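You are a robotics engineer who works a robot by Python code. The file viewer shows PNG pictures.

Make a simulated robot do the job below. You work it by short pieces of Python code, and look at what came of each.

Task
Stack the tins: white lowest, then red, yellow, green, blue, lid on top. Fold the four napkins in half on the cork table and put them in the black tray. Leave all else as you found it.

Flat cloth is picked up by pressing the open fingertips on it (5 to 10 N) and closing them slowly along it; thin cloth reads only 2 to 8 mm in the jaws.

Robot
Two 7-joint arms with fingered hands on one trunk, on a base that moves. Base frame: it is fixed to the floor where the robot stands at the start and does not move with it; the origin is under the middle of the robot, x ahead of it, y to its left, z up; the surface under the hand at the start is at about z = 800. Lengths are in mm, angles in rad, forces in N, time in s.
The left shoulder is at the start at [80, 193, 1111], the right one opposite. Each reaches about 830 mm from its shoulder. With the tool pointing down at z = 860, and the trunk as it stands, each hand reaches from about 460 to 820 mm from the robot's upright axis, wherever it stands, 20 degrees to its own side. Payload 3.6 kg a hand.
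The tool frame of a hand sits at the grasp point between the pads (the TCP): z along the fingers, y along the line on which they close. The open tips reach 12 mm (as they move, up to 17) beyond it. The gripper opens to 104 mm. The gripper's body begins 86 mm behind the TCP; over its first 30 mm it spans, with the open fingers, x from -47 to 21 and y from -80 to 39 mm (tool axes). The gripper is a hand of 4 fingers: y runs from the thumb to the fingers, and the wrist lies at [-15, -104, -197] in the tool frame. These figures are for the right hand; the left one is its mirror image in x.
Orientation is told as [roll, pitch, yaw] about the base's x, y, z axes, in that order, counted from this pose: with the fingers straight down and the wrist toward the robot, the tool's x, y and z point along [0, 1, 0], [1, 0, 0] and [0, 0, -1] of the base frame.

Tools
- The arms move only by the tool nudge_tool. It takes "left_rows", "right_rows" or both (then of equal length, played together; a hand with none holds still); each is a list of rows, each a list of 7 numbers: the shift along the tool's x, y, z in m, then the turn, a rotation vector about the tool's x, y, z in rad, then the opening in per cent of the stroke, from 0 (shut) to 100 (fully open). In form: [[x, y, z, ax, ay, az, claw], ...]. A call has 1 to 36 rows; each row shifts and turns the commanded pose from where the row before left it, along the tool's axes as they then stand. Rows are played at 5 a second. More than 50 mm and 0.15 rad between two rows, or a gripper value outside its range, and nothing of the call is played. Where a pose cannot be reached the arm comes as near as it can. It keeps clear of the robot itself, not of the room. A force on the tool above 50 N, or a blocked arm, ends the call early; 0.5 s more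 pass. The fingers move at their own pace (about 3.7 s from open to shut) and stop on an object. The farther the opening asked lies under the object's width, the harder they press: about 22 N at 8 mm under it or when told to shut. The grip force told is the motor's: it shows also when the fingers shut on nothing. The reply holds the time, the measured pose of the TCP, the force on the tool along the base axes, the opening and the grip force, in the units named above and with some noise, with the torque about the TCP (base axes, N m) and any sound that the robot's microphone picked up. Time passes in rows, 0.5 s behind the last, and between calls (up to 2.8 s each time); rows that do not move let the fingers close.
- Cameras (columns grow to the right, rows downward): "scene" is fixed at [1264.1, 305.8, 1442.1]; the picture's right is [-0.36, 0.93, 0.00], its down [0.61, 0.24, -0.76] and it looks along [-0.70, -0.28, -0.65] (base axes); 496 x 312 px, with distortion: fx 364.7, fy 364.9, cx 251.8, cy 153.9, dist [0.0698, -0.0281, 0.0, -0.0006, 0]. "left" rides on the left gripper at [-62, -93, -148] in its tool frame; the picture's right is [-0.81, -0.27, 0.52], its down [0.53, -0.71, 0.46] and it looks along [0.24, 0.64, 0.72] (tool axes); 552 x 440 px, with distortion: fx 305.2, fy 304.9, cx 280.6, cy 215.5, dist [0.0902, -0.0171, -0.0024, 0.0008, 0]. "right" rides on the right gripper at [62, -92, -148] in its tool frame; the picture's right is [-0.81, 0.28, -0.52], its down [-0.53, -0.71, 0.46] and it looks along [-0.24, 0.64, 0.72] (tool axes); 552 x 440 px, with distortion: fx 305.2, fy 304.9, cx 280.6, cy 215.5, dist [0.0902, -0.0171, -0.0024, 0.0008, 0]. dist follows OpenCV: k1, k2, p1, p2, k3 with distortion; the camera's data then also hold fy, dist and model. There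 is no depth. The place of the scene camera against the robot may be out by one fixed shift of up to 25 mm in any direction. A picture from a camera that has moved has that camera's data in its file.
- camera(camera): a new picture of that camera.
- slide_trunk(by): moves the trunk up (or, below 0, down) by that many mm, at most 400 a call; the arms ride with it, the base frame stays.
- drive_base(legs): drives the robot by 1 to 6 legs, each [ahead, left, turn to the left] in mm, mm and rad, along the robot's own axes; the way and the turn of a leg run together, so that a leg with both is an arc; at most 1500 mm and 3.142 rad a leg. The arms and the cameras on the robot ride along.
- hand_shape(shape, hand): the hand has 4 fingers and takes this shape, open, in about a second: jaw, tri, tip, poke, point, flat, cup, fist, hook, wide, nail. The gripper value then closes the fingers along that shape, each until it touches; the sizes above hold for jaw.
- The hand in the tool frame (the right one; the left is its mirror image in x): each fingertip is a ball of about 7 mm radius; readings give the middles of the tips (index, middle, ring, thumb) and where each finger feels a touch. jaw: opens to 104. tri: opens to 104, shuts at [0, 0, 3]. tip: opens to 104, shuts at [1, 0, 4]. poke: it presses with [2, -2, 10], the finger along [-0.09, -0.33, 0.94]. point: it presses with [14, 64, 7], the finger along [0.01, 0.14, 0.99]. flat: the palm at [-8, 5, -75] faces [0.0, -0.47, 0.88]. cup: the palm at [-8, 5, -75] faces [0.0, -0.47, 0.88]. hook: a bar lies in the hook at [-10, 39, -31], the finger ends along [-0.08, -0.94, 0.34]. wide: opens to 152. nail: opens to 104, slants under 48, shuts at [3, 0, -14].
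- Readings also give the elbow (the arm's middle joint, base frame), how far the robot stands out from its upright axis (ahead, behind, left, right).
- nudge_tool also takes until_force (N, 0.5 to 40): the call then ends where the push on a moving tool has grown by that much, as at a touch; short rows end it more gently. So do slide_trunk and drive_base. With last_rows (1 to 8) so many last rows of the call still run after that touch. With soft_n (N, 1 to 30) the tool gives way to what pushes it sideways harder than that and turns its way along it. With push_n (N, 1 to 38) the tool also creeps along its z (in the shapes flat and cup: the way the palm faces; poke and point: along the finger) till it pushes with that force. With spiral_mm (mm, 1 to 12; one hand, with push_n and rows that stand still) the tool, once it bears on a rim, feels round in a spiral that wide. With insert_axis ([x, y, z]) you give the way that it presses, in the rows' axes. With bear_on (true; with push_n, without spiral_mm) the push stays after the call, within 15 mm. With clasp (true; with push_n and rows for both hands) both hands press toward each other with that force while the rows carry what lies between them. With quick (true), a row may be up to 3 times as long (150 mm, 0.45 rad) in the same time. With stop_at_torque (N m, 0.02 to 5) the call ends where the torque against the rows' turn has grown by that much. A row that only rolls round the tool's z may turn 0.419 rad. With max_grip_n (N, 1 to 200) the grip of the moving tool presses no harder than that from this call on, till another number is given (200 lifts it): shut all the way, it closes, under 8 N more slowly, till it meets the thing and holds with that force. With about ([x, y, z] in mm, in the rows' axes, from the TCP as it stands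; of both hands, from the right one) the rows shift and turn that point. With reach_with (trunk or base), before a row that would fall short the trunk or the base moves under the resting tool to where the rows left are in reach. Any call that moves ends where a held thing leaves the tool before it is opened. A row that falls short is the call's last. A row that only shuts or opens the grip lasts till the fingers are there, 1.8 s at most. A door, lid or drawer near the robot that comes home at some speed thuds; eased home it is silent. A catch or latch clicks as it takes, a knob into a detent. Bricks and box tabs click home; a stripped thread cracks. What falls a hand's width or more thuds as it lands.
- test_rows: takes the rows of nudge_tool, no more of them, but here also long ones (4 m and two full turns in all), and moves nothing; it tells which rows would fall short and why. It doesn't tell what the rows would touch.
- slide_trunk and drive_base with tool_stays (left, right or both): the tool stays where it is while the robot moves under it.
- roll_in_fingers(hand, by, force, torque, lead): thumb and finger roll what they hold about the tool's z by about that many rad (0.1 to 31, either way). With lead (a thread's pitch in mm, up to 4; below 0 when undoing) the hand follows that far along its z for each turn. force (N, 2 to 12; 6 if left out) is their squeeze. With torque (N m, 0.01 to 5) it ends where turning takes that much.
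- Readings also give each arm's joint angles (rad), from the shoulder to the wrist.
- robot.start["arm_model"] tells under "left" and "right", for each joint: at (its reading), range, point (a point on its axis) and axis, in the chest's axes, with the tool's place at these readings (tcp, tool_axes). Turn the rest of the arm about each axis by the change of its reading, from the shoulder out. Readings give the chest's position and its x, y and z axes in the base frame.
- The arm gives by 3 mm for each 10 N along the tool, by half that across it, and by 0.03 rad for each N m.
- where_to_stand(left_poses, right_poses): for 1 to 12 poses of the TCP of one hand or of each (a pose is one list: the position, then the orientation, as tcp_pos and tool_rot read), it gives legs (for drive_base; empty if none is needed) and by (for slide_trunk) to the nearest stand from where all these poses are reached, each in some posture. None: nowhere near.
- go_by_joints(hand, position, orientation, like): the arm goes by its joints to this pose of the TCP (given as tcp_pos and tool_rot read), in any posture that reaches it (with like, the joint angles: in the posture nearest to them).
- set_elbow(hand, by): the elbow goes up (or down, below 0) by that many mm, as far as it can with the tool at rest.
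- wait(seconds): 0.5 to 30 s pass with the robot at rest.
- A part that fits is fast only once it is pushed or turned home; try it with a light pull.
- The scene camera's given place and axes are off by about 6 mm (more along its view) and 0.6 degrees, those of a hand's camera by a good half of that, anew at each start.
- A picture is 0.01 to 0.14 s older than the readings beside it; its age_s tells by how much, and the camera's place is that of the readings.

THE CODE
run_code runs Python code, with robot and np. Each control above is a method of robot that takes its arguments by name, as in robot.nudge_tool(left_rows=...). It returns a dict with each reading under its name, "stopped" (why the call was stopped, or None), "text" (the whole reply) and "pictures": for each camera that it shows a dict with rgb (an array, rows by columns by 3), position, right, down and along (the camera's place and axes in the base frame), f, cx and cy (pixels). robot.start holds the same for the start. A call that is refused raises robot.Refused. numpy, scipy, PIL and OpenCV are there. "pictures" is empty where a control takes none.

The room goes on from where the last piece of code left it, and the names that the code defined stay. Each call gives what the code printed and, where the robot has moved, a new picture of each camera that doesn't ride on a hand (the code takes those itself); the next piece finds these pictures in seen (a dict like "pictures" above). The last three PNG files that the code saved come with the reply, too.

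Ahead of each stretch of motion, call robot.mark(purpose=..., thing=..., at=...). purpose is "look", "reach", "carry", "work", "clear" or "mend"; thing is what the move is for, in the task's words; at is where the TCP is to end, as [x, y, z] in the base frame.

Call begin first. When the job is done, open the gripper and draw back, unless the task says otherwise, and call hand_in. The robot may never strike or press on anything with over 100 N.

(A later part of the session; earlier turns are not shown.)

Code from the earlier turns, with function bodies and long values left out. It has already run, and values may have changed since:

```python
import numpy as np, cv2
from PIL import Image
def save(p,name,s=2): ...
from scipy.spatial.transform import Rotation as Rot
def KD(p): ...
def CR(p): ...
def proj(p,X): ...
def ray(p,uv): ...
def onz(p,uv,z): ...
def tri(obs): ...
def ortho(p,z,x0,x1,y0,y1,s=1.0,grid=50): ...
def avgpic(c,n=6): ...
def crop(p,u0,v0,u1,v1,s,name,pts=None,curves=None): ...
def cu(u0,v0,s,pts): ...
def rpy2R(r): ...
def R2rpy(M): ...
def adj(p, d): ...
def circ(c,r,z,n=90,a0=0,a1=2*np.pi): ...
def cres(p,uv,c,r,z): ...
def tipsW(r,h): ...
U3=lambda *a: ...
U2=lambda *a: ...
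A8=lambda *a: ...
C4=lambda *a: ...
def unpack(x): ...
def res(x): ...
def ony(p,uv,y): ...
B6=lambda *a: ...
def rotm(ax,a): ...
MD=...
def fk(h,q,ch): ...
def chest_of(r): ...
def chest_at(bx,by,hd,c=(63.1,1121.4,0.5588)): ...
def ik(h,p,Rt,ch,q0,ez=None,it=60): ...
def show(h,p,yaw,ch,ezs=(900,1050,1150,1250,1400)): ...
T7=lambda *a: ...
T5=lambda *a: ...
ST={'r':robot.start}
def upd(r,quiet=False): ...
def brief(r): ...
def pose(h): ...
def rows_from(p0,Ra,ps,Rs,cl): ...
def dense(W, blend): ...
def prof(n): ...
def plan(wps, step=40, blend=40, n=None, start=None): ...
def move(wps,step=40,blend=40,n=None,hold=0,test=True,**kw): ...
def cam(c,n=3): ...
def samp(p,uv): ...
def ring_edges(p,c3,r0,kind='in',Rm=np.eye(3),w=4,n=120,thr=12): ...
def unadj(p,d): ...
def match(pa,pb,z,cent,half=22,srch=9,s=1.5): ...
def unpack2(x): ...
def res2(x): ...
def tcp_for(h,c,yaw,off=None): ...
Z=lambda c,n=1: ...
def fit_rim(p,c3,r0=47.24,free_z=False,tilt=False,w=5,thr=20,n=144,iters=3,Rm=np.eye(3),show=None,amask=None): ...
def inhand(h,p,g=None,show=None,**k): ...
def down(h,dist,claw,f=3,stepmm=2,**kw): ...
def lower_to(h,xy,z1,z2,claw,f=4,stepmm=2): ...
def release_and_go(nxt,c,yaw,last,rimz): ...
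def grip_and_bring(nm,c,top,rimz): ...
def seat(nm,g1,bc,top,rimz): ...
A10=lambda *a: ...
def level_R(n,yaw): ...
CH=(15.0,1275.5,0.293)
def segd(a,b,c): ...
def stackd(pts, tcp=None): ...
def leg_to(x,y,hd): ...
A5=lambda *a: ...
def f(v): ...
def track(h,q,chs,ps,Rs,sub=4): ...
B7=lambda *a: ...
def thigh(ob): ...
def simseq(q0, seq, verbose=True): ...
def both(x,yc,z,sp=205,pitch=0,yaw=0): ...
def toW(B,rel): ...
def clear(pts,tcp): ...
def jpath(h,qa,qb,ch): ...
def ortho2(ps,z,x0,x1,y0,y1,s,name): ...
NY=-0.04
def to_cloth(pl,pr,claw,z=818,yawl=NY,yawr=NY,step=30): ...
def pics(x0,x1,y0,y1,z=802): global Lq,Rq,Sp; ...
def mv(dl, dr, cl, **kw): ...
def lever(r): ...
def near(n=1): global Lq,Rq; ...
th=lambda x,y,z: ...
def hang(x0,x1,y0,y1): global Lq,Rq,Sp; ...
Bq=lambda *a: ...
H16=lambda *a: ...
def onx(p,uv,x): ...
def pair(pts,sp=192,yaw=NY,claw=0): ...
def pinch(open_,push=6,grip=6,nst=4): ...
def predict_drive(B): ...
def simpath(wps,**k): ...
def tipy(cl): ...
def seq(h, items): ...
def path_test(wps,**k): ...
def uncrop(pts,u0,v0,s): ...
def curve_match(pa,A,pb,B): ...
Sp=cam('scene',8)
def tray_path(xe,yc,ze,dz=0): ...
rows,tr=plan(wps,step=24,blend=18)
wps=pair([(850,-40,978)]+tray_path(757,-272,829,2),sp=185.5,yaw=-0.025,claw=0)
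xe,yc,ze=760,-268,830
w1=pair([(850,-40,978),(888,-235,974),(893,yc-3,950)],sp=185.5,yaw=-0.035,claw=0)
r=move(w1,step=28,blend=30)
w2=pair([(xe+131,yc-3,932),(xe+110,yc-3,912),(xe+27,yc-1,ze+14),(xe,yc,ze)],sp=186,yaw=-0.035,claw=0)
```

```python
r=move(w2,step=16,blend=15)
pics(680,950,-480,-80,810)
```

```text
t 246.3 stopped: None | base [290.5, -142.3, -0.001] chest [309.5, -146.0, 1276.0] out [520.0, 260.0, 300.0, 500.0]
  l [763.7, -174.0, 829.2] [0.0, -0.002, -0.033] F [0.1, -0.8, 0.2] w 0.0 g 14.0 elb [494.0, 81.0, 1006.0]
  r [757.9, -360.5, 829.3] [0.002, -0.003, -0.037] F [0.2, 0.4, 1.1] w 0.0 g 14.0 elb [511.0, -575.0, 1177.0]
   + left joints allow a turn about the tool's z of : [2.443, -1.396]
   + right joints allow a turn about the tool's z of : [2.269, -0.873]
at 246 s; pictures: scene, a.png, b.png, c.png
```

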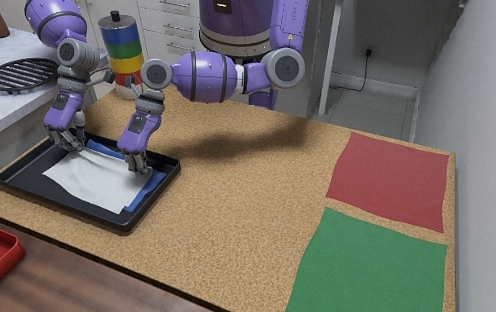

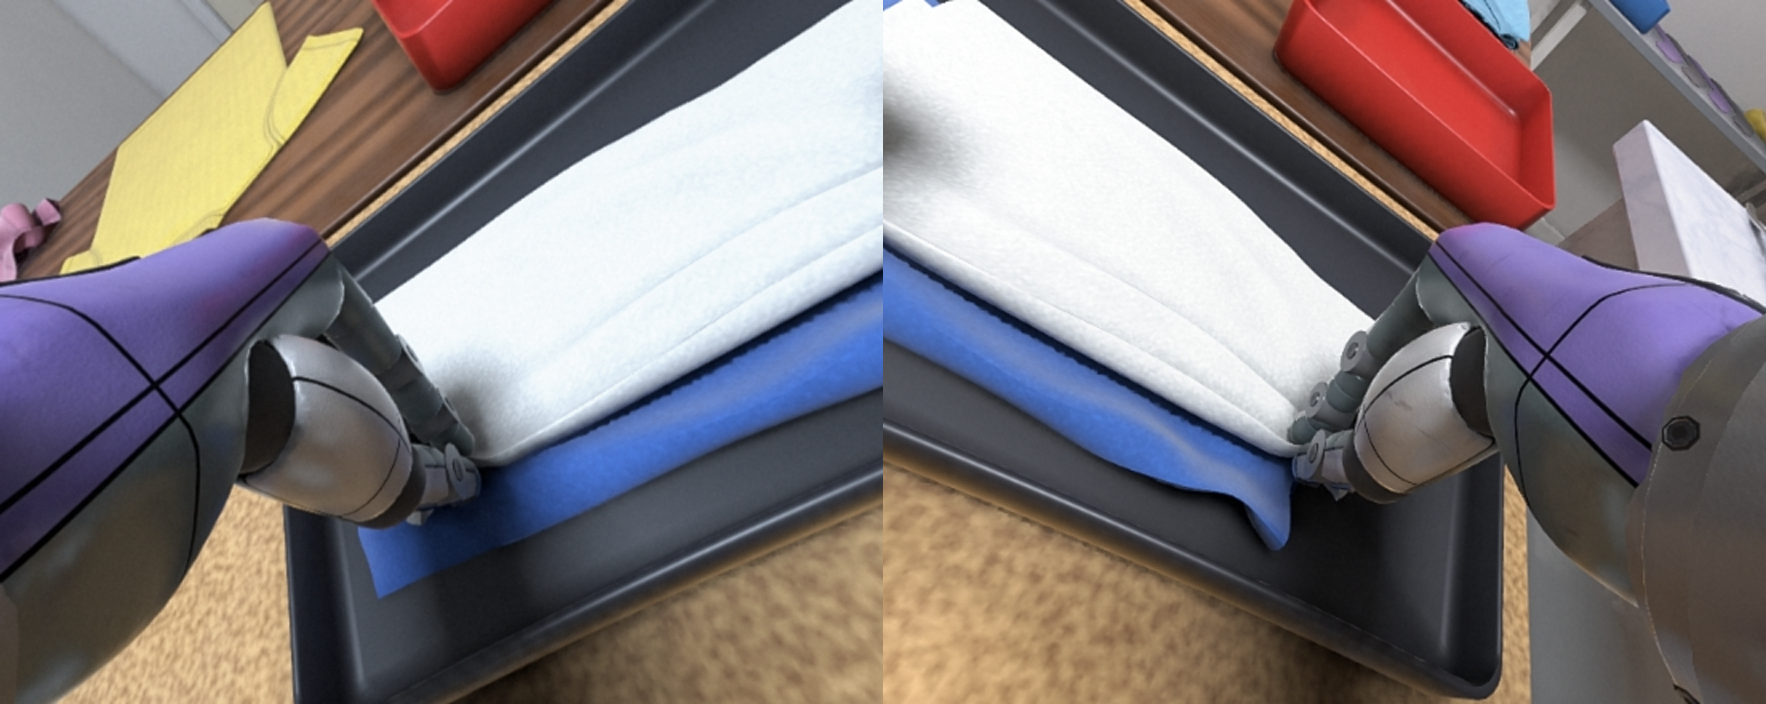

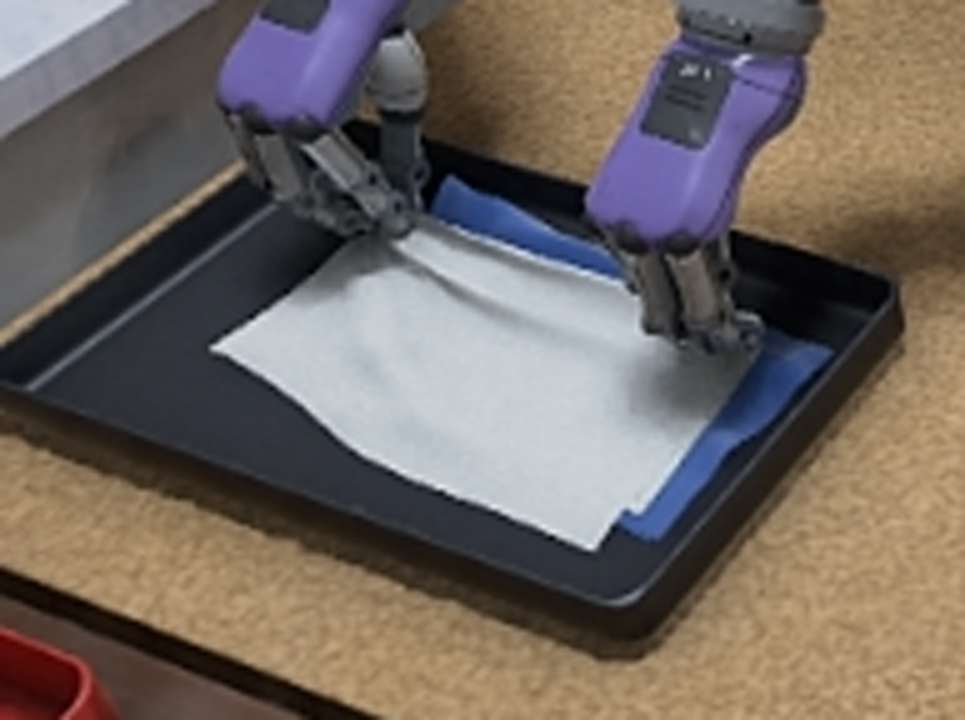

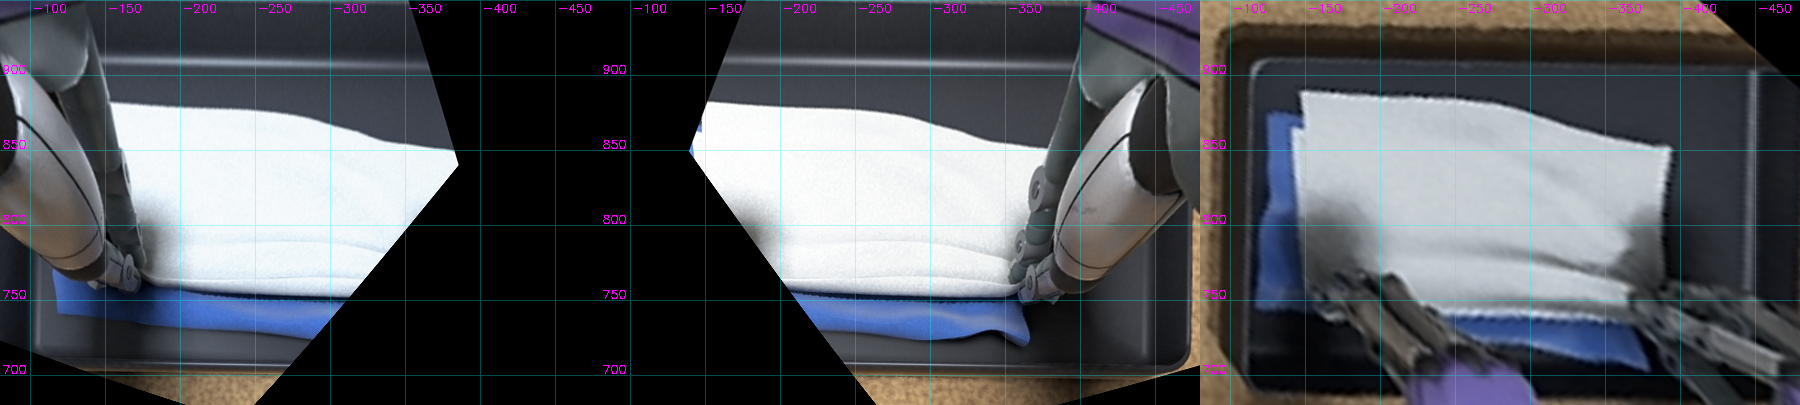

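```python
def follow(h,q,ch,poses):
    out=[];p0,R0=fk(h,q,ch)[:2]
    for p,rp in poses:
        p=np.array(p,float);R1=rpy2R(rp);n=max(2,int(np.linalg.norm(p-p0)/15)); rv=Rot.from_matrix(R1@R0.T).as_rotvec()
        for t in np.linspace(0,1,n+1)[1:]:
            q,e,pts=ik(h,p0+(p-p0)*t,Rot.from_rotvec(rv*t).as_matrix()@R0,ch,q,it=20); out.append((q,e,pts))
        p0,R0=p,R1
    return out
def margin(h,q): rg=MD[h]['rg']; m=np.minimum(q-rg[:,0],rg[:,1]-q); return round(float(m.min()),2),int(m.argmin())
qL=np.array(ST['r']['left_joint angles']); qR=np.array(ST['r']['right_joint angles'])
def scan(B,C,lay=143):
    ch=chest_at(*B,CH); print('base',B)
    for h,q0,s in (('left',qL,1),('right',qR,-1)):
        P=np.array([C[0]+4*s,C[1]+91*s,813.]); rp=[0,0,NY]
        o=follow(h,q0,ch,[(P+[0,0,70],rp),(P,rp)]); q=o[-1][0]
        for dz in ((0,-40,-80) if h=='left' else (0,-60)):
            q1,e,pts=ik(h,P,rpy2R(rp),ch,q,ez=o[-1][2][3][2]+dz,it=200); q1,e,pts=ik(h,P,rpy2R(rp),ch,q1)
            o2=follow(h,q1,ch,[(P+[0,0,145],rp),(P+[-lay,0,6],rp)]); E=np.array([a[2][3] for a in o2])
            print('  ',h,dz,'pinch elbow',pts[3].round(),'e%.0f'%e,margin(h,q1),'| path ymax %.0f zmin %.0f'%(E[:,1].max(),E[:,2].min()),'end',E[-1].round(),'e%.0f'%max(a[1] for a in o2),min(margin(h,a[0]) for a in o2),'clr %.0f'%min(clear(a[2],a[2][6]) for a in o2))
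for B in [(10,150,0),(10,220,0),(10,150,0.15),(-30,180,0.1),(60,60,0.35)]: scan(B,(539,378))
```

```text
base (10, 150, 0)
   left 0 pinch elbow [ 167.  559. 1080.] e0 (1.1, 3) | path ymax 624 zmin 1086 end [  69.  624. 1133.] e0 (0.57, 3) clr 793
   left -40 pinch elbow [ 154.  525. 1040.] e0 (1.06, 1) | path ymax 578 zmin 1044 end [  24.  576. 1062.] e0 (0.57, 3) clr 793
   left -80 pinch elbow [ 151.  460. 1000.] e0 (0.79, 1) | path ymax 486 zmin 986 end [  9. 471. 986.] e0 (0.53, 5) clr 791
   right 0 pinch elbow [ 308.   38. 1121.] e0 (0.23, 1) | path ymax 31 zmin 1102 end [ 305.    0. 1102.] e0 (0.25, 1) clr 322
   right -60 pinch elbow [ 259.   48. 1061.] e0 (0.19, 1) | path ymax 43 zmin 1004 end [ 205.   -1. 1004.] e0 (0.21, 1) clr 350
base (10, 220, 0)
   left 0 pinch elbow [ 178.  603. 1060.] e0 (1.01, 3) | path ymax 666 zmin 1065 end [  80.  666. 1090.] e0 (0.48, 3) clr 808
   left -40 pinch elbow [ 160.  562. 1020.] e0 (0.94, 1) | path ymax 612 zmin 1023 end [  34.  611. 1028.] e0 (0.48, 3) clr 808
   left -80 pinch elbow [153. 462. 980.] e0 (0.55, 1) | path ymax 474 zmin 961 end [ 13. 461. 962.] e0 (0.42, 5) clr 803
   right 0 pinch elbow [ 321.   33. 1123.] e0 (0.48, 1) | path ymax 27 zmin 1105 end [ 309.    1. 1105.] e0 (0.49, 1) clr 323
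   right -60 pinch elbow [ 279.   35. 1063.] e0 (0.47, 1) | path ymax 30 zmin 1026 end [ 238.   -9. 1026.] e0 (0.42, 5) clr 329
base (10, 150, 0.15)
   left 0 pinch elbow [ 160.  536. 1068.] e0 (1.03, 1) | path ymax 602 zmin 1072 end [  41.  602. 1091.] e0 (0.65, 3) clr 808
   left -40 pinch elbow [ 150.  491. 1028.] e0 (0.85, 1) | path ymax 535 zmin 1020 end [  11.  534. 1020.] e0 (0.65, 3) clr 808
   left -80 pinch elbow [165. 396. 999.] e0 (0.47, 1) | path ymax 407 zmin 959 end [ 35. 377. 959.] e0 (0.47, 1) clr 739
   right 0 pinch elbow [ 342.   24. 1122.] e0 (0.44, 1) | path ymax 19 zmin 1103 end [ 335.    4. 1103.] e0 (0.45, 1) clr 316
   right -60 pinch elbow [ 300.   23. 1062.] e0 (0.41, 1) | path ymax 19 zmin 1021 end [ 262.  -12. 1021.] e0 (0.35, 5) clr 316
base (-30, 180, 0.1)
   left 0 pinch elbow [ 160.  539. 1068.] e0 (0.95, 1) | path ymax 614 zmin 1072 end [  42.  614. 1075.] e0 (0.7, 3) clr 808
   left -40 pinch elbow [ 150.  487. 1028.] e0 (0.74, 1) | path ymax 528 zmin 997 end [ 10. 527. 997.] e0 (0.64, 5) clr 808
   left -80 pinch elbow [ 158.  418. 1013.] e0 (0.47, 1) | path ymax 425 zmin 960 end [ 25. 405. 960.] e0 (0.46, 1) clr 761
   right 0 pinch elbow [ 297.   48. 1128.] e0 (0.4, 1) | path ymax 41 zmin 1114 end [ 295.    4. 1114.] e0 (0.43, 1) clr 332
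   right -60 pinch elbow [ 255.   53. 1068.] e0 (0.37, 1) | path ymax 47 zmin 1017 end [ 209.   -2. 1017.] e0 (0.38, 1) clr 349
base (60, 60, 0.35)
   left 0 pinch elbow [ 159.  461. 1077.] e0 (0.97, 1) | path ymax 517 zmin 1082 end [  21.  517. 1101.] e0 (0.81, 3) clr 727
   left -40 pinch elbow [ 161.  414. 1037.] e0 (0.78, 1) | path ymax 449 zmin 1019 end [  11.  440. 1019.] e0 (0.69, 5) clr 727
   left -80 pinch elbow [ 188.  345. 1018.] e0 (0.49, 1) | path ymax 358 zmin 966 end [ 67. 319. 966.] e0 (0.49, 1) clr 684
   right 0 pinch elbow [ 404.    8. 1115.] e0 (0.41, 1) | path ymax 15 zmin 1093 end [ 385.   15. 1093.] e0 (0.33, 5) clr 308
   right -60 pinch elbow [ 359.   -1. 1055.] e0 (0.38, 1) | path ymax -4 zmin 1019 end [ 319.  -12. 1019.] e0 (0.21, 5) clr 294
at 246 s; pictures: none, as the robot has not moved
```

```python
for B in [(80,10,0.45),(100,-10,0.55),(110,-40,0.6)]: scan(B,(539,378))
print()
for B in [(290,110,0.3),(300,140,0.2),(300,90,0.35),(300,170,0.15)]: scan(B,(838,376))
```

```text
base (80, 10, 0.45)
   left 0 pinch elbow [ 172.  407. 1087.] e0 (0.85, 3) | path ymax 462 zmin 1091 end [  20.  461. 1099.] e0 (0.91, 1) clr 683
   left -40 pinch elbow [ 189.  347. 1047.] e0 (0.62, 1) | path ymax 369 zmin 992 end [ 48. 342. 992.] e0 (0.61, 5) clr 678
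   left -80 pinch elbow [ 204.  323. 1043.] e0 (0.5, 1) | path ymax 333 zmin 977 end [ 85. 294. 977.] e0 (0.5, 1) clr 657
   right 0 pinch elbow [ 418.    7. 1115.] e0 (0.36, 1) | path ymax 18 zmin 1094 end [ 393.   18. 1094.] e0 (0.29, 1) clr 307
   right -60 pinch elbow [ 371.   -4. 1055.] e0 (0.31, 1) | path ymax -5 zmin 1020 end [ 324.  -11. 1020.] e0 (0.18, 5) clr 292
base (100, -10, 0.55)
   left 0 pinch elbow [ 185.  378. 1093.] e0 (0.72, 3) | path ymax 433 zmin 1091 end [  23.  429. 1091.] e0 (0.79, 3) clr 662
   left -40 pinch elbow [ 213.  314. 1061.] e0 (0.47, 1) | path ymax 322 zmin 984 end [ 94. 284. 984.] e0 (0.47, 1) clr 647
   left -80 pinch elbow [ 213.  314. 1061.] e0 (0.47, 1) | path ymax 322 zmin 984 end [ 94. 284. 984.] e0 (0.47, 1) clr 647
   right 0 pinch elbow [ 447.    6. 1113.] e0 (0.41, 1) | path ymax 27 zmin 1092 end [ 412.   27. 1092.] e0 (0.25, 5) clr 296
   right -60 pinch elbow [ 401.   -9. 1053.] e0 (0.37, 1) | path ymax -6 zmin 1023 end [ 352.   -6. 1023.] e0 (0.11, 5) clr 282
base (110, -40, 0.6)
   left 0 pinch elbow [ 216.  336. 1114.] e0 (0.41, 3) | path ymax 399 zmin 1089 end [  32.  394. 1089.] e0 (0.55, 3) clr 636
   left -40 pinch elbow [ 230.  310. 1101.] e0 (0.41, 3) | path ymax 309 zmin 997 end [103. 274. 997.] e0 (0.49, 1) clr 628
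   left -80 pinch elbow [ 230.  310. 1101.] e0 (0.41, 3) | path ymax 309 zmin 997 end [103. 274. 997.] e0 (0.49, 1) clr 628
   right 0 pinch elbow [ 445.    7. 1114.] e0 (0.36, 1) | path ymax 26 zmin 1096 end [ 408.   26. 1096.] e0 (0.24, 1) clr 283
   right -60 pinch elbow [ 396.   -8. 1054.] e0 (0.3, 1) | path ymax -5 zmin 1026 end [ 342.   -8. 1026.] e0 (0.12, 5) clr 270

base (290, 110, 0.3)
   left 0 pinch elbow [ 459.  465. 1083.] e0 (0.79, 1) | path ymax 542 zmin 1072 end [ 317.  542. 1072.] e0 (0.81, 1) clr 683
   left -40 pinch elbow [ 470.  383. 1046.] e0 (0.45, 1) | path ymax 390 zmin 970 end [337. 363. 970.] e0 (0.45, 1) clr 667
   left -80 pinch elbow [ 470.  383. 1046.] e0 (0.44, 1) | path ymax 389 zmin 970 end [337. 363. 970.] e0 (0.44, 1) clr 666
   right 0 pinch elbow [ 644.   23. 1126.] e0 (0.48, 1) | path ymax 17 zmin 1109 end [ 640.    5. 1109.] e0 (0.47, 5) clr 324
   right -60 pinch elbow [ 602.   20. 1066.] e0 (0.44, 1) | path ymax 15 zmin 1023 end [ 567.  -15. 1023.] e0 (0.35, 5) clr 297
base (300, 140, 0.2)
   left 0 pinch elbow [ 456.  515. 1070.] e0 (0.95, 1) | path ymax 583 zmin 1074 end [ 330.  583. 1081.] e0 (0.72, 3) clr 706
   left -40 pinch elbow [ 450.  464. 1030.] e0 (0.74, 1) | path ymax 502 zmin 1003 end [ 306.  500. 1003.] e0 (0.66, 5) clr 706
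   left -80 pinch elbow [ 464.  393. 1012.] e0 (0.46, 1) | path ymax 402 zmin 961 end [334. 375. 961.] e0 (0.46, 1) clr 679
   right 0 pinch elbow [ 641.   23. 1124.] e0 (0.46, 1) | path ymax 17 zmin 1105 end [ 635.    3. 1105.] e0 (0.47, 5) clr 334
   right -60 pinch elbow [ 599.   21. 1064.] e0 (0.44, 1) | path ymax 17 zmin 1023 end [ 563.  -14. 1023.] e0 (0.36, 5) clr 298
base (300, 90, 0.35)
   left 0 pinch elbow [ 462.  445. 1087.] e0 (0.75, 1) | path ymax 522 zmin 1073 end [ 314.  522. 1073.] e0 (0.78, 1) clr 663
   left -40 pinch elbow [ 476.  373. 1055.] e0 (0.44, 1) | path ymax 379 zmin 974 end [343. 351. 974.] e0 (0.44, 1) clr 652
   left -80 pinch elbow [ 476.  373. 1055.] e0 (0.44, 1) | path ymax 379 zmin 974 end [343. 351. 974.] e0 (0.44, 1) clr 652
   right 0 pinch elbow [ 659.   18. 1125.] e0 (0.49, 1) | path ymax 13 zmin 1107 end [ 652.    7. 1107.] e0 (0.44, 5) clr 316
   right -60 pinch elbow [ 617.   13. 1065.] e0 (0.45, 1) | path ymax 9 zmin 1024 end [ 581.  -15. 1024.] e0 (0.32, 5) clr 292
base (300, 170, 0.15)
   left 0 pinch elbow [ 460.  544. 1064.] e0 (0.98, 1) | path ymax 611 zmin 1068 end [ 342.  611. 1078.] e0 (0.64, 3) clr 732
   left -40 pinch elbow [ 449.  495. 1024.] e0 (0.79, 1) | path ymax 538 zmin 1008 end [ 310.  537. 1008.] e0 (0.64, 3) clr 732
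   left -80 pinch elbow [ 460.  409. 1001.] e0 (0.45, 1) | path ymax 417 zmin 958 end [328. 392. 958.] e0 (0.45, 1) clr 697
   right 0 pinch elbow [ 637.   24. 1124.] e0 (0.5, 1) | path ymax 19 zmin 1106 end [ 629.    2. 1106.] e0 (0.48, 5) clr 342
   right -60 pinch elbow [ 596.   23. 1064.] e0 (0.48, 1) | path ymax 19 zmin 1026 end [ 560.  -14. 1026.] e0 (0.38, 5) clr 297
at 246 s; pictures: none, as the robot has not moved
```

```python
def release(prof,claws):
    rows={}
    for h in ('left','right'):
        p,Rr=pose(h); rows[h+'_rows']=rows_from(p,Rr,[p+np.array(d,float) for d in prof],[Rr]*len(prof),claws)
    return upd(robot.nudge_tool(**rows))
robot.mark(purpose='clear',thing='white napkin',at=[764,-174,900])
r=release([(0,0,0),(0,0,0),(0,0,0),(0,0,2),(0,0,7),(0,0,16),(0,0,30),(0,0,47),(0,0,61),(0,0,70)],[7,13,18,22,27,32,37,43,48,53])
pics(680,950,-480,-80,810)
predict_drive((95,0,0.52))
```

```text
t 249.8 stopped: None | base [290.5, -142.3, -0.001] chest [309.5, -146.1, 1275.9] out [540.0, 260.0, 290.0, 520.0]
  l [763.2, -173.7, 899.9] [0.0, -0.002, -0.033] F [-0.4, 0.1, 0.1] w 52.8 g 0.0 elb [511.0, 80.0, 1017.0]
  r [756.8, -360.6, 899.4] [0.002, -0.003, -0.037] F [-0.1, -0.2, 0.3] w 53.9 g 0.1 elb [502.0, -592.0, 1211.0]
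   + left joints allow a turn about the tool's z of : [2.793, -1.047]
   + right joints allow a turn about the tool's z of : [2.094, -0.698]
left end [513. 210. 896.] elbow [ 168.  304. 1016.] stack clearance 246 ymax 304
right end [601.  44. 896.] elbow [ 498. -283. 1210.] stack clearance 82 ymax -18
at 250 s; pictures: scene, a.png, b.png, c.png
```

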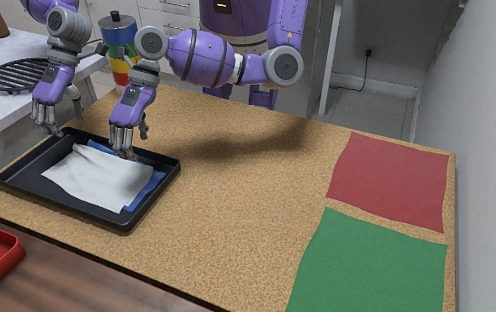

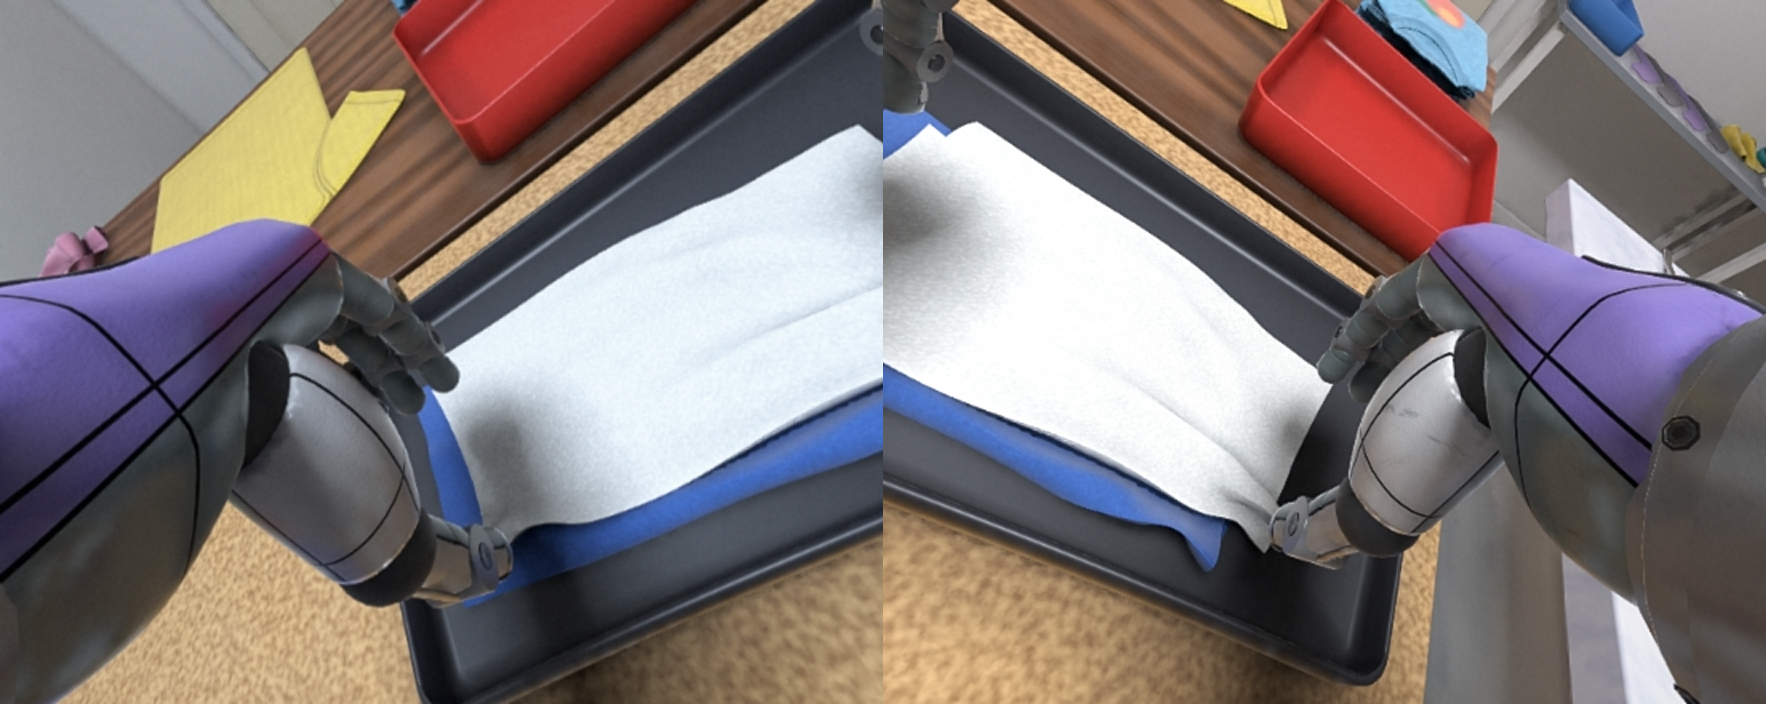

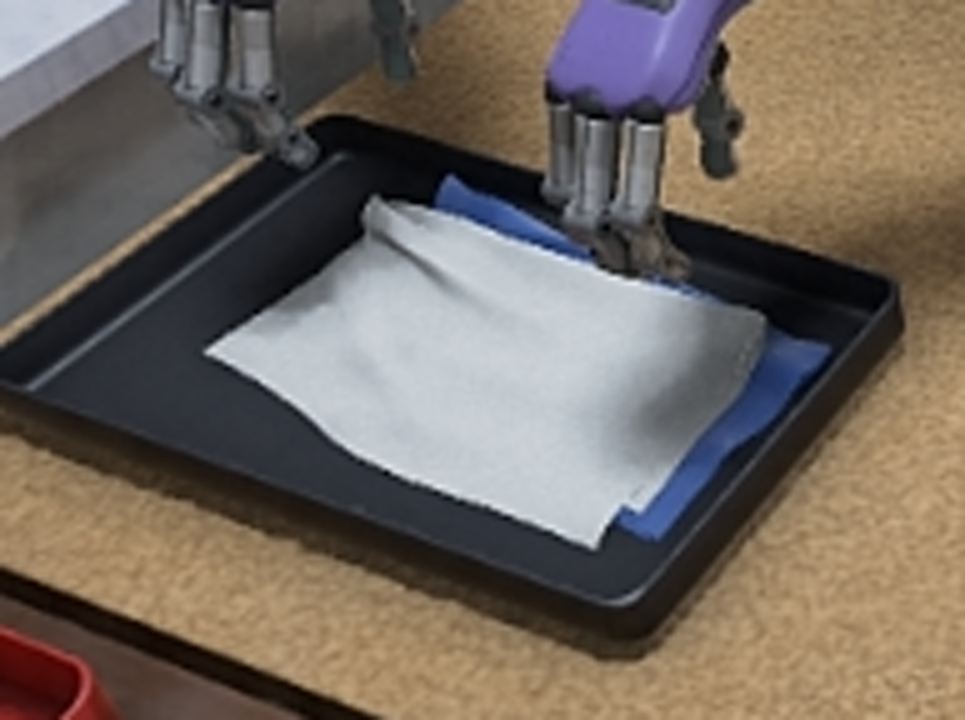

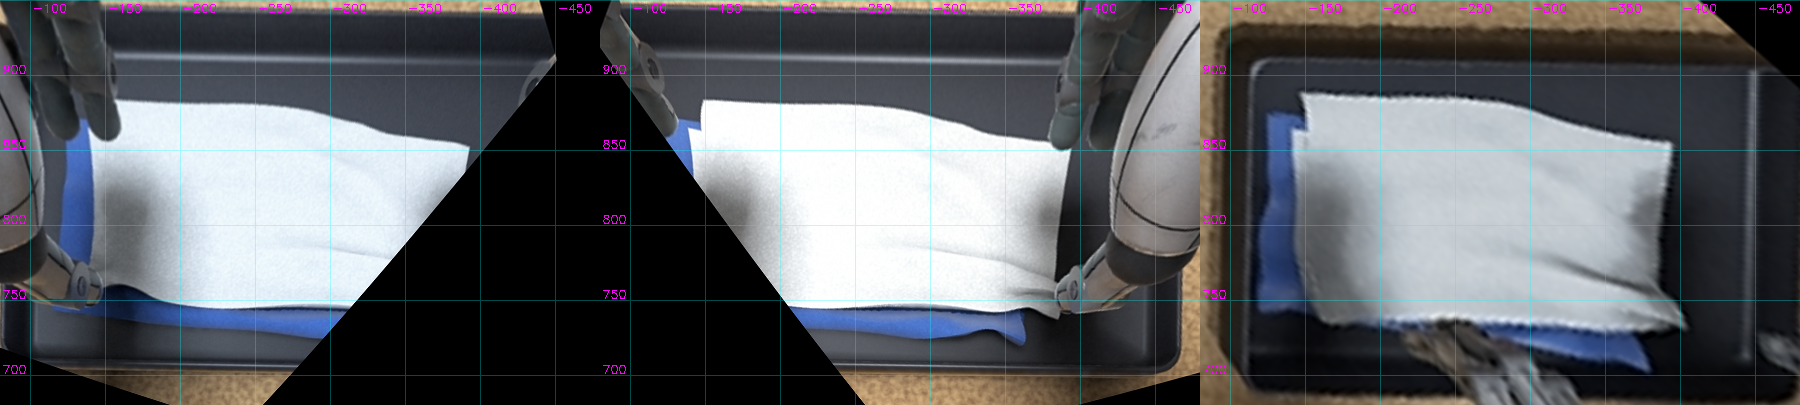

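```python
robot.mark(purpose='reach',thing='red napkin',at=[543,470,818])
r=upd(robot.drive_base(legs=[leg_to(95,0,0.52)]))
Sp=cam('scene',8); Lq=cam('left',2); Rq=cam('right',2)
ortho2([Lq,Sp],801,370,720,220,570,2.4,'c.png')
Image.fromarray(np.concatenate([cv2.resize(p['rgb'],None,fx=1.6,fy=1.6,interpolation=cv2.INTER_CUBIC) for p in (Lq,Rq)],1)).save('a.png')
```

```text
t 252.4 stopped: None | base [99.3, -7.3, 0.515] chest [113.4, 3.6, 1276.0] out [540.0, 260.0, 290.0, 520.0]
  l [521.2, 204.6, 899.6] [0.0, 0.0, 0.487] F [-0.1, 0.1, -0.1] w 53.2 g 0.1 elb [176.0, 300.0, 1017.0]
  r [608.6, 39.2, 899.3] [0.002, -0.003, 0.482] F [0.3, 0.2, 0.3] w 54.2 g 0.2 elb [503.0, -288.0, 1211.0]
at 252 s; pictures: scene, c.png, a.png
```

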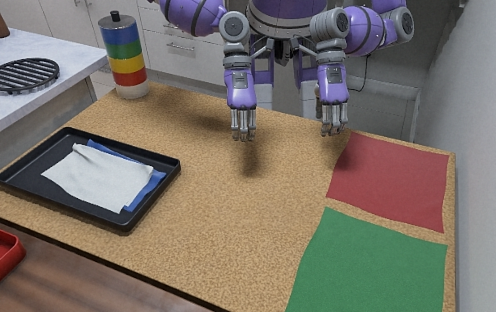

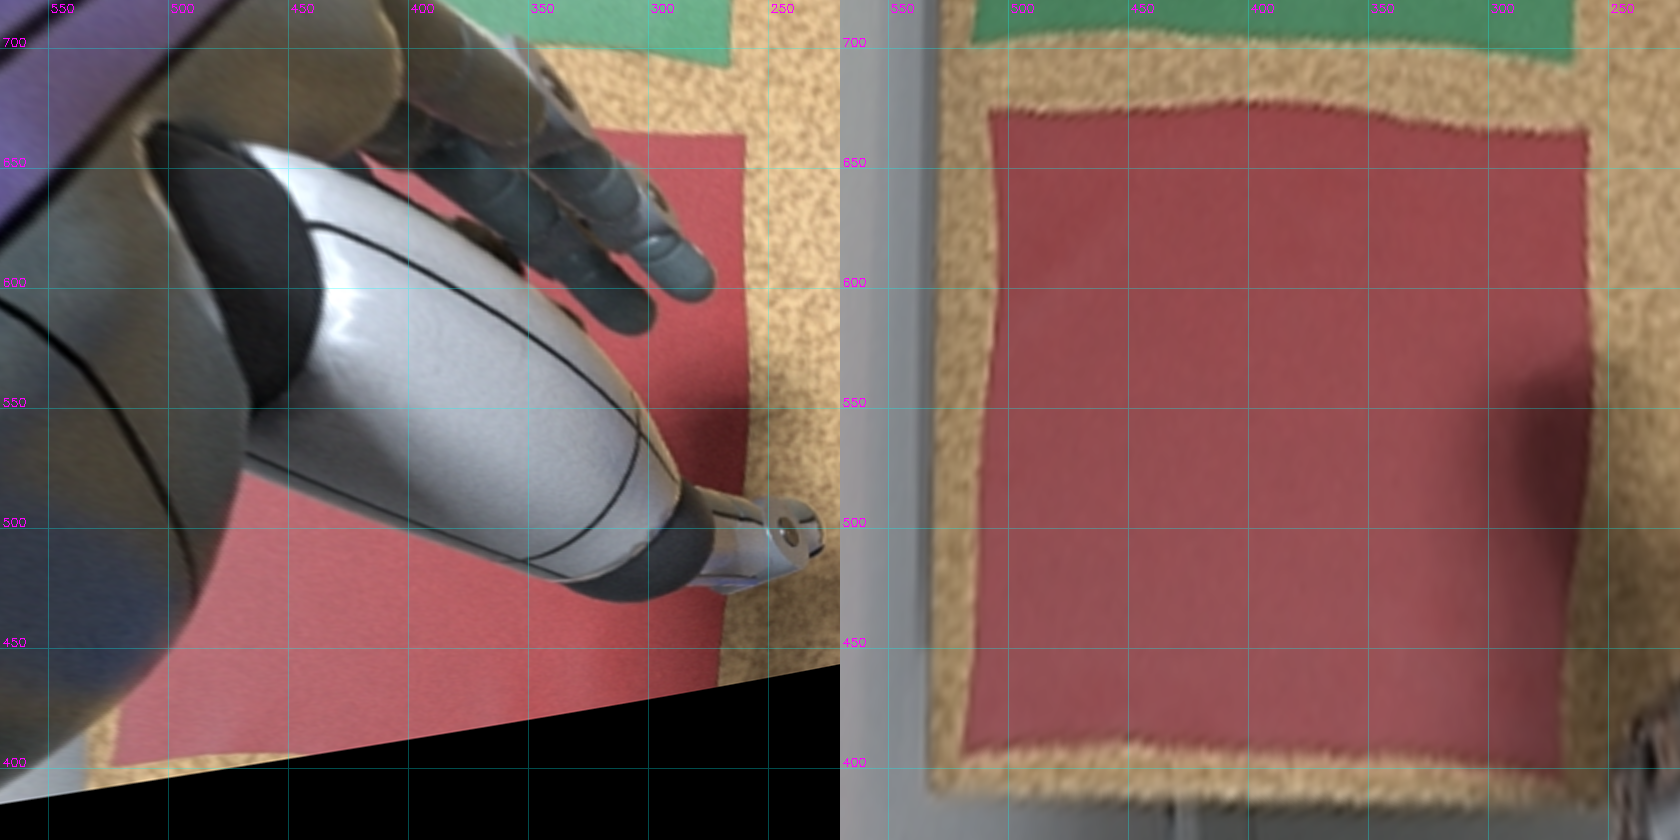

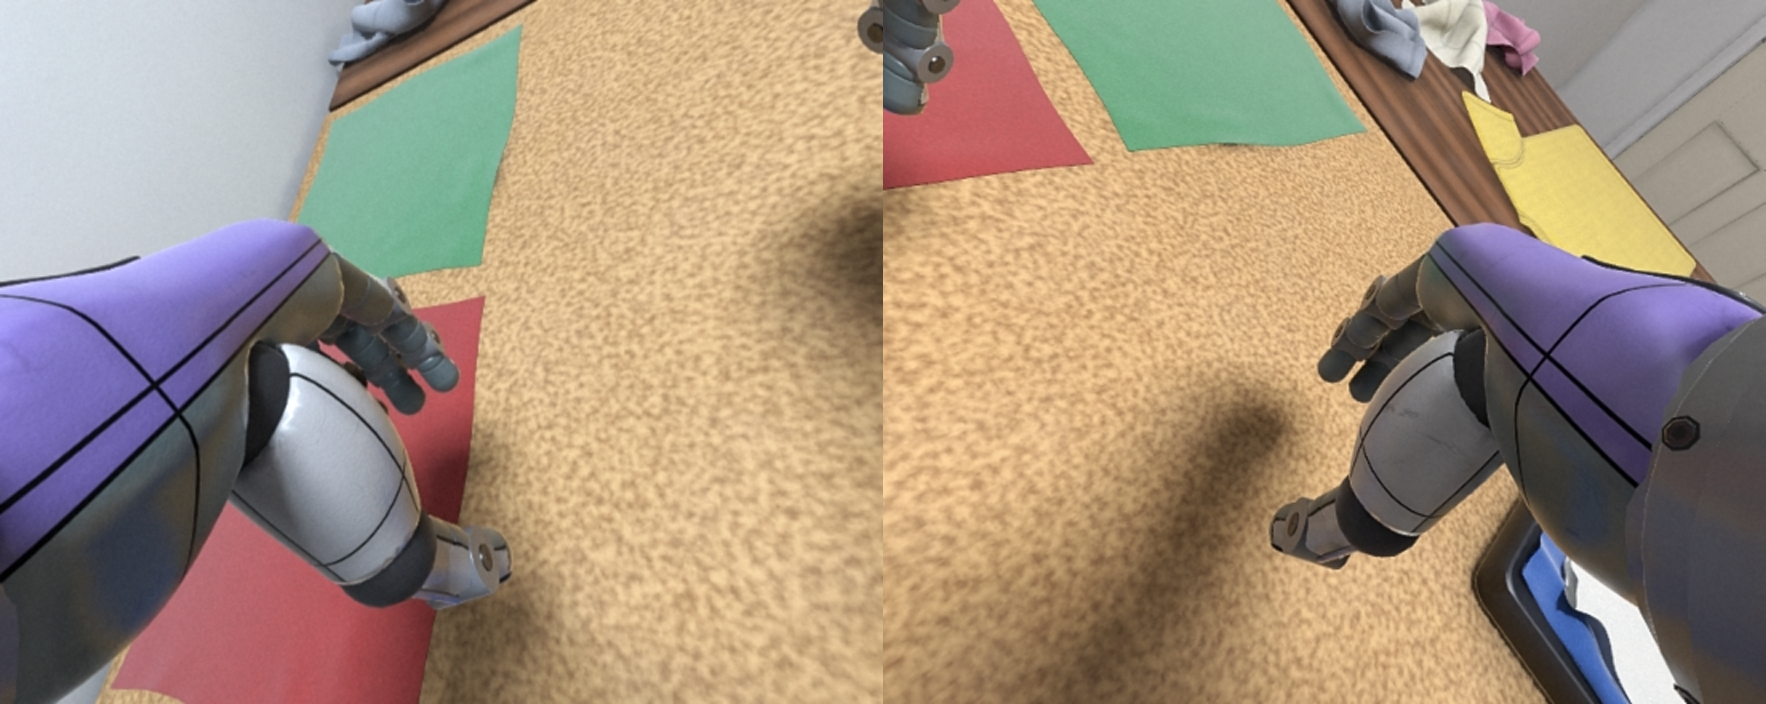

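```python
def pair2(pts,claw):
    # pts: (x,y,z,yaw,spacing[,pitch])
    o={'left':[],'right':[]}
    for p in pts:
        w=pair([(p[0],p[1],p[2],p[5] if len(p)>5 else 0)],sp=p[4],yaw=p[3],claw=claw)
        for h in o: o[h]+=w[h]
    return o
def check(wps,**k):
    rows,tr=plan(wps,**k); d=np.linalg.norm(tr['left'][:,:3]-tr['right'][:,:3],axis=1)
    print(len(d),'rows; spacing %.0f..%.0f'%(d.min(),d.max()),robot.test_rows(**rows)['text'].split('\n')[0]); simpath(wps,**k)
RY=-0.048
wps=pair2([(553,215,888,0.28,188),(542,305,872,0.09,188),(536,372,850,-0.04,186),(536,379.5,817,RY,185.5,-0.004)],60)
check(wps,step=32,blend=25)
```

```text
12 rows; spacing 180..186 every row is in reach
left end elbow [ 174.  392. 1085.] stack clearance 507 elbow ymax 405 err 0.0
right end elbow [ 445.    7. 1117.] stack clearance 129 elbow ymax 7 err 0.0
at 252 s; pictures: scene
```

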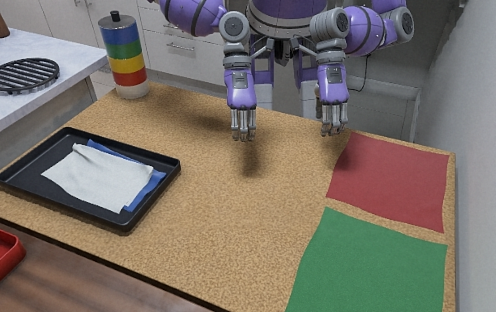

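```python
robot.mark(purpose='reach',thing='red napkin',at=[540,472,812])
r=move(wps,step=32,blend=25); assert r['stopped'] is None
r=upd(robot.nudge_tool(left_rows=[[0,0,0.003,0,0,0,60]]+Z(60,3),right_rows=[[0,0,0.003,0,0,0,60]]+Z(60,3),push_n=8)); print(lever(r),r['left_fingertips'],r['right_fingertips'])
pics(370,720,220,570,802)
```

```text
t 255.3 stopped: None | base [99.0, -7.1, 0.517] chest [113.3, 3.2, 1276.4] out [690.0, 260.0, 380.0, 260.0]
  l [540.5, 472.4, 817.0] [-0.002, -0.009, -0.049] F [-0.2, -0.1, 0.2] w 61.6 g 0.2 elb [174.0, 389.0, 1083.0]
  r [531.2, 286.8, 817.1] [0.002, -0.005, -0.045] F [0.3, -0.3, 0.3] w 62.6 g 0.0 elb [445.0, 6.0, 1116.0]
   + left joints allow a turn about the tool's z of : [0.349, -0.873]
   + right joints allow a turn about the tool's z of : [0.524, -1.396]
t 256.6 stopped: None | base [99.1, -7.2, 0.517] chest [112.1, 2.2, 1276.5] out [690.0, 260.0, 370.0, 260.0]
  l [541.5, 472.1, 811.6] [0.0, -0.009, -0.045] F [-1.7, 0.1, 9.5] w 62.3 g 0.1 elb [179.0, 386.0, 1083.0]
  r [531.2, 286.5, 811.9] [0.002, -0.005, -0.045] F [1.1, -1.4, 10.2] w 62.6 g 0.1 elb [442.0, 8.0, 1114.0]
   + left_mean force : [-1.02, -0.15, 8.27]
   + right_mean force : [0.9, -0.61, 8.57]
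   + left joints allow a turn about the tool's z of : [0.175, -0.873]
   + right joints allow a turn about the tool's z of : [0.524, -1.396]
{'left': (np.float64(9.5), 0), 'right': (np.float64(10.2), 9)} [[-4.8, 37.9, 4.2], [11.2, 36.9, 4.1], [28.7, 38.0, 1.0], [0.1, -40.7, 2.9]] [[5.9, 38.3, 3.8], [-11.0, 37.9, 4.2], [-28.5, 37.5, 0.0], [1.3, -38.8, 2.6]]
at 257 s; pictures: scene, a.png, b.png, c.png
```

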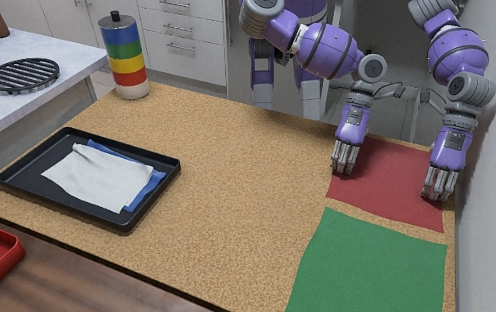

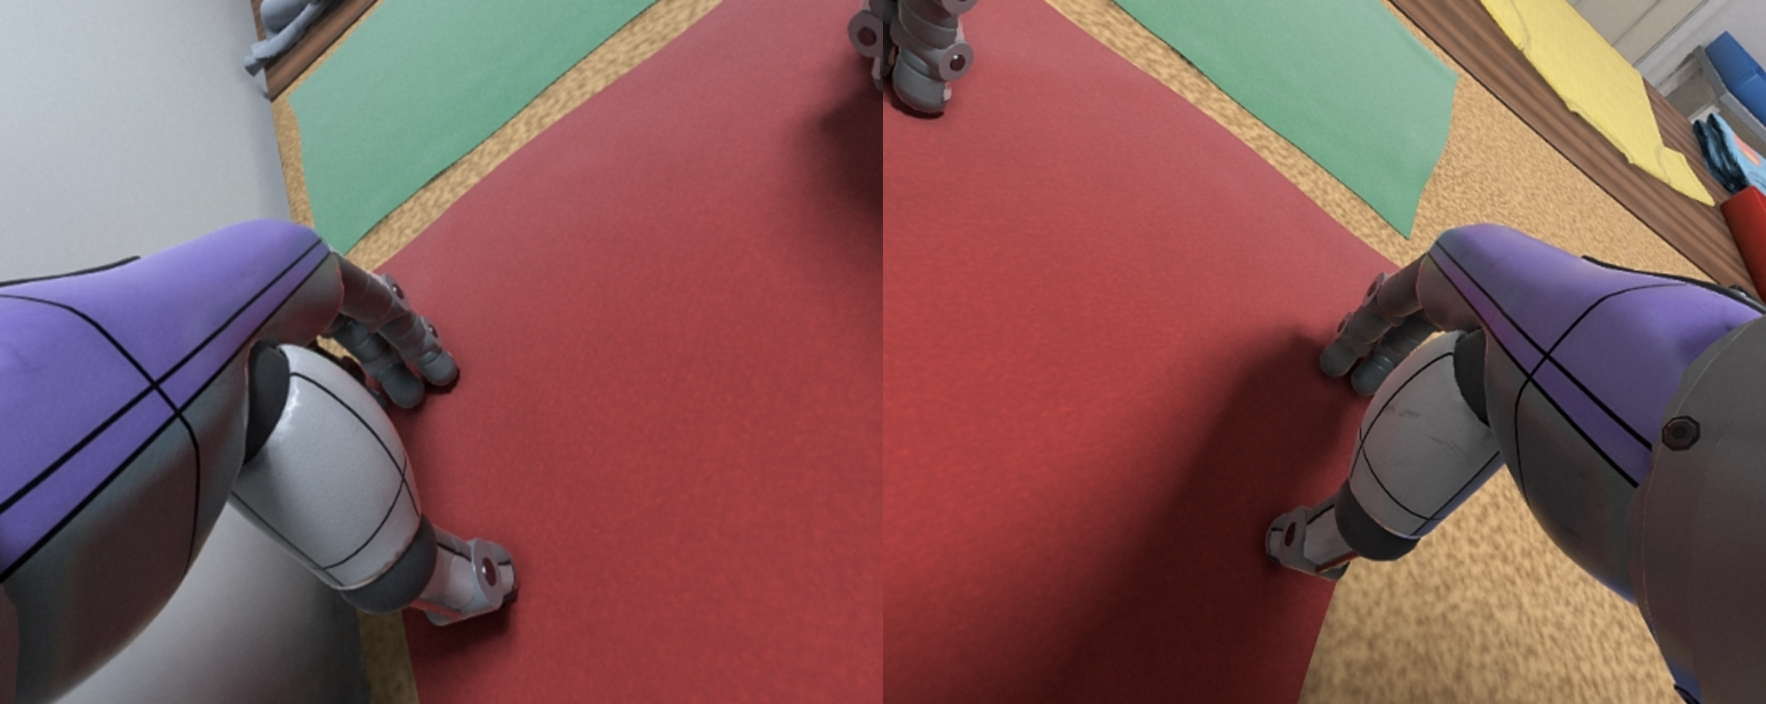

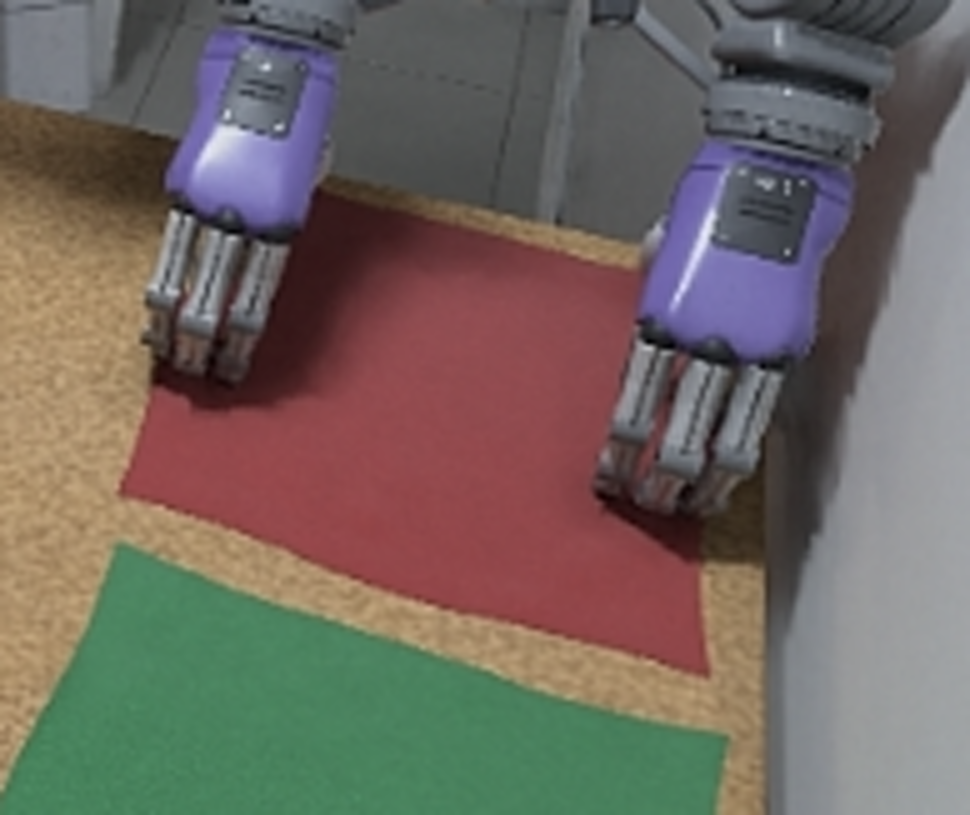

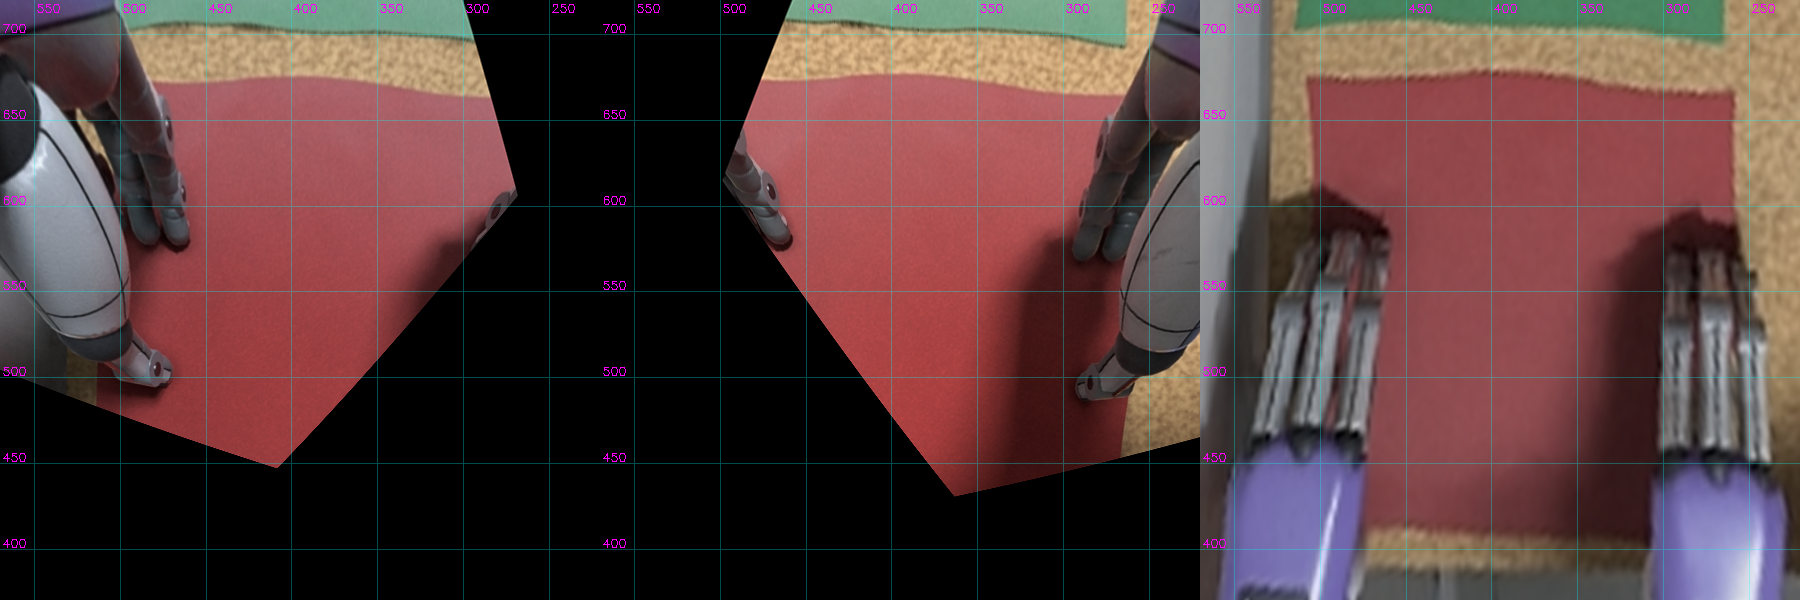

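```python
robot.mark(purpose='work',thing='red napkin',at=[541,472,812])
rw=Z(0,5)+[[0,0,0,-0.008,0,0,0]]+Z(0,9)
r=upd(robot.nudge_tool(left_rows=rw,right_rows=rw,push_n=6.5,max_grip_n=6)); print(lever(r),r['left_fingertips'],r['right_fingertips'])
pics(370,720,220,570,802); near(2)
```

```text
t 261.9 stopped: None | base [99.1, -7.1, 0.517] chest [113.2, 2.7, 1276.5] out [670.0, 260.0, 370.0, 260.0]
  l [543.3, 471.7, 811.3] [0.0, -0.019, -0.049] F [2.1, -0.4, 6.8] w 5.2 g 6.3 elb [178.0, 386.0, 1082.0]
  r [533.1, 286.6, 811.5] [0.002, -0.023, -0.042] F [3.1, 1.1, 4.8] w 26.2 g 6.3 elb [441.0, 8.0, 1113.0]
   + left_mean force : [3.54, -0.62, 6.56]
   + right_mean force : [2.12, 0.14, 6.58]
   + left joints allow a turn about the tool's z of : [0.175, -0.873]
   + right joints allow a turn about the tool's z of : [0.524, -1.396]
{'left': (np.float64(6.8), -2), 'right': (np.float64(4.8), -19)} [[-5.4, 6.5, 2.6], [11.6, 4.0, 2.6], [26.7, 2.1, 0.7], [-0.9, -5.7, 1.0]] [[6.3, 10.5, 1.0], [-11.1, 31.5, 3.8], [-28.1, 17.5, 0.1], [1.4, -9.8, 0.7]]
at 262 s; pictures: scene, b.png, c.png, a.png
```

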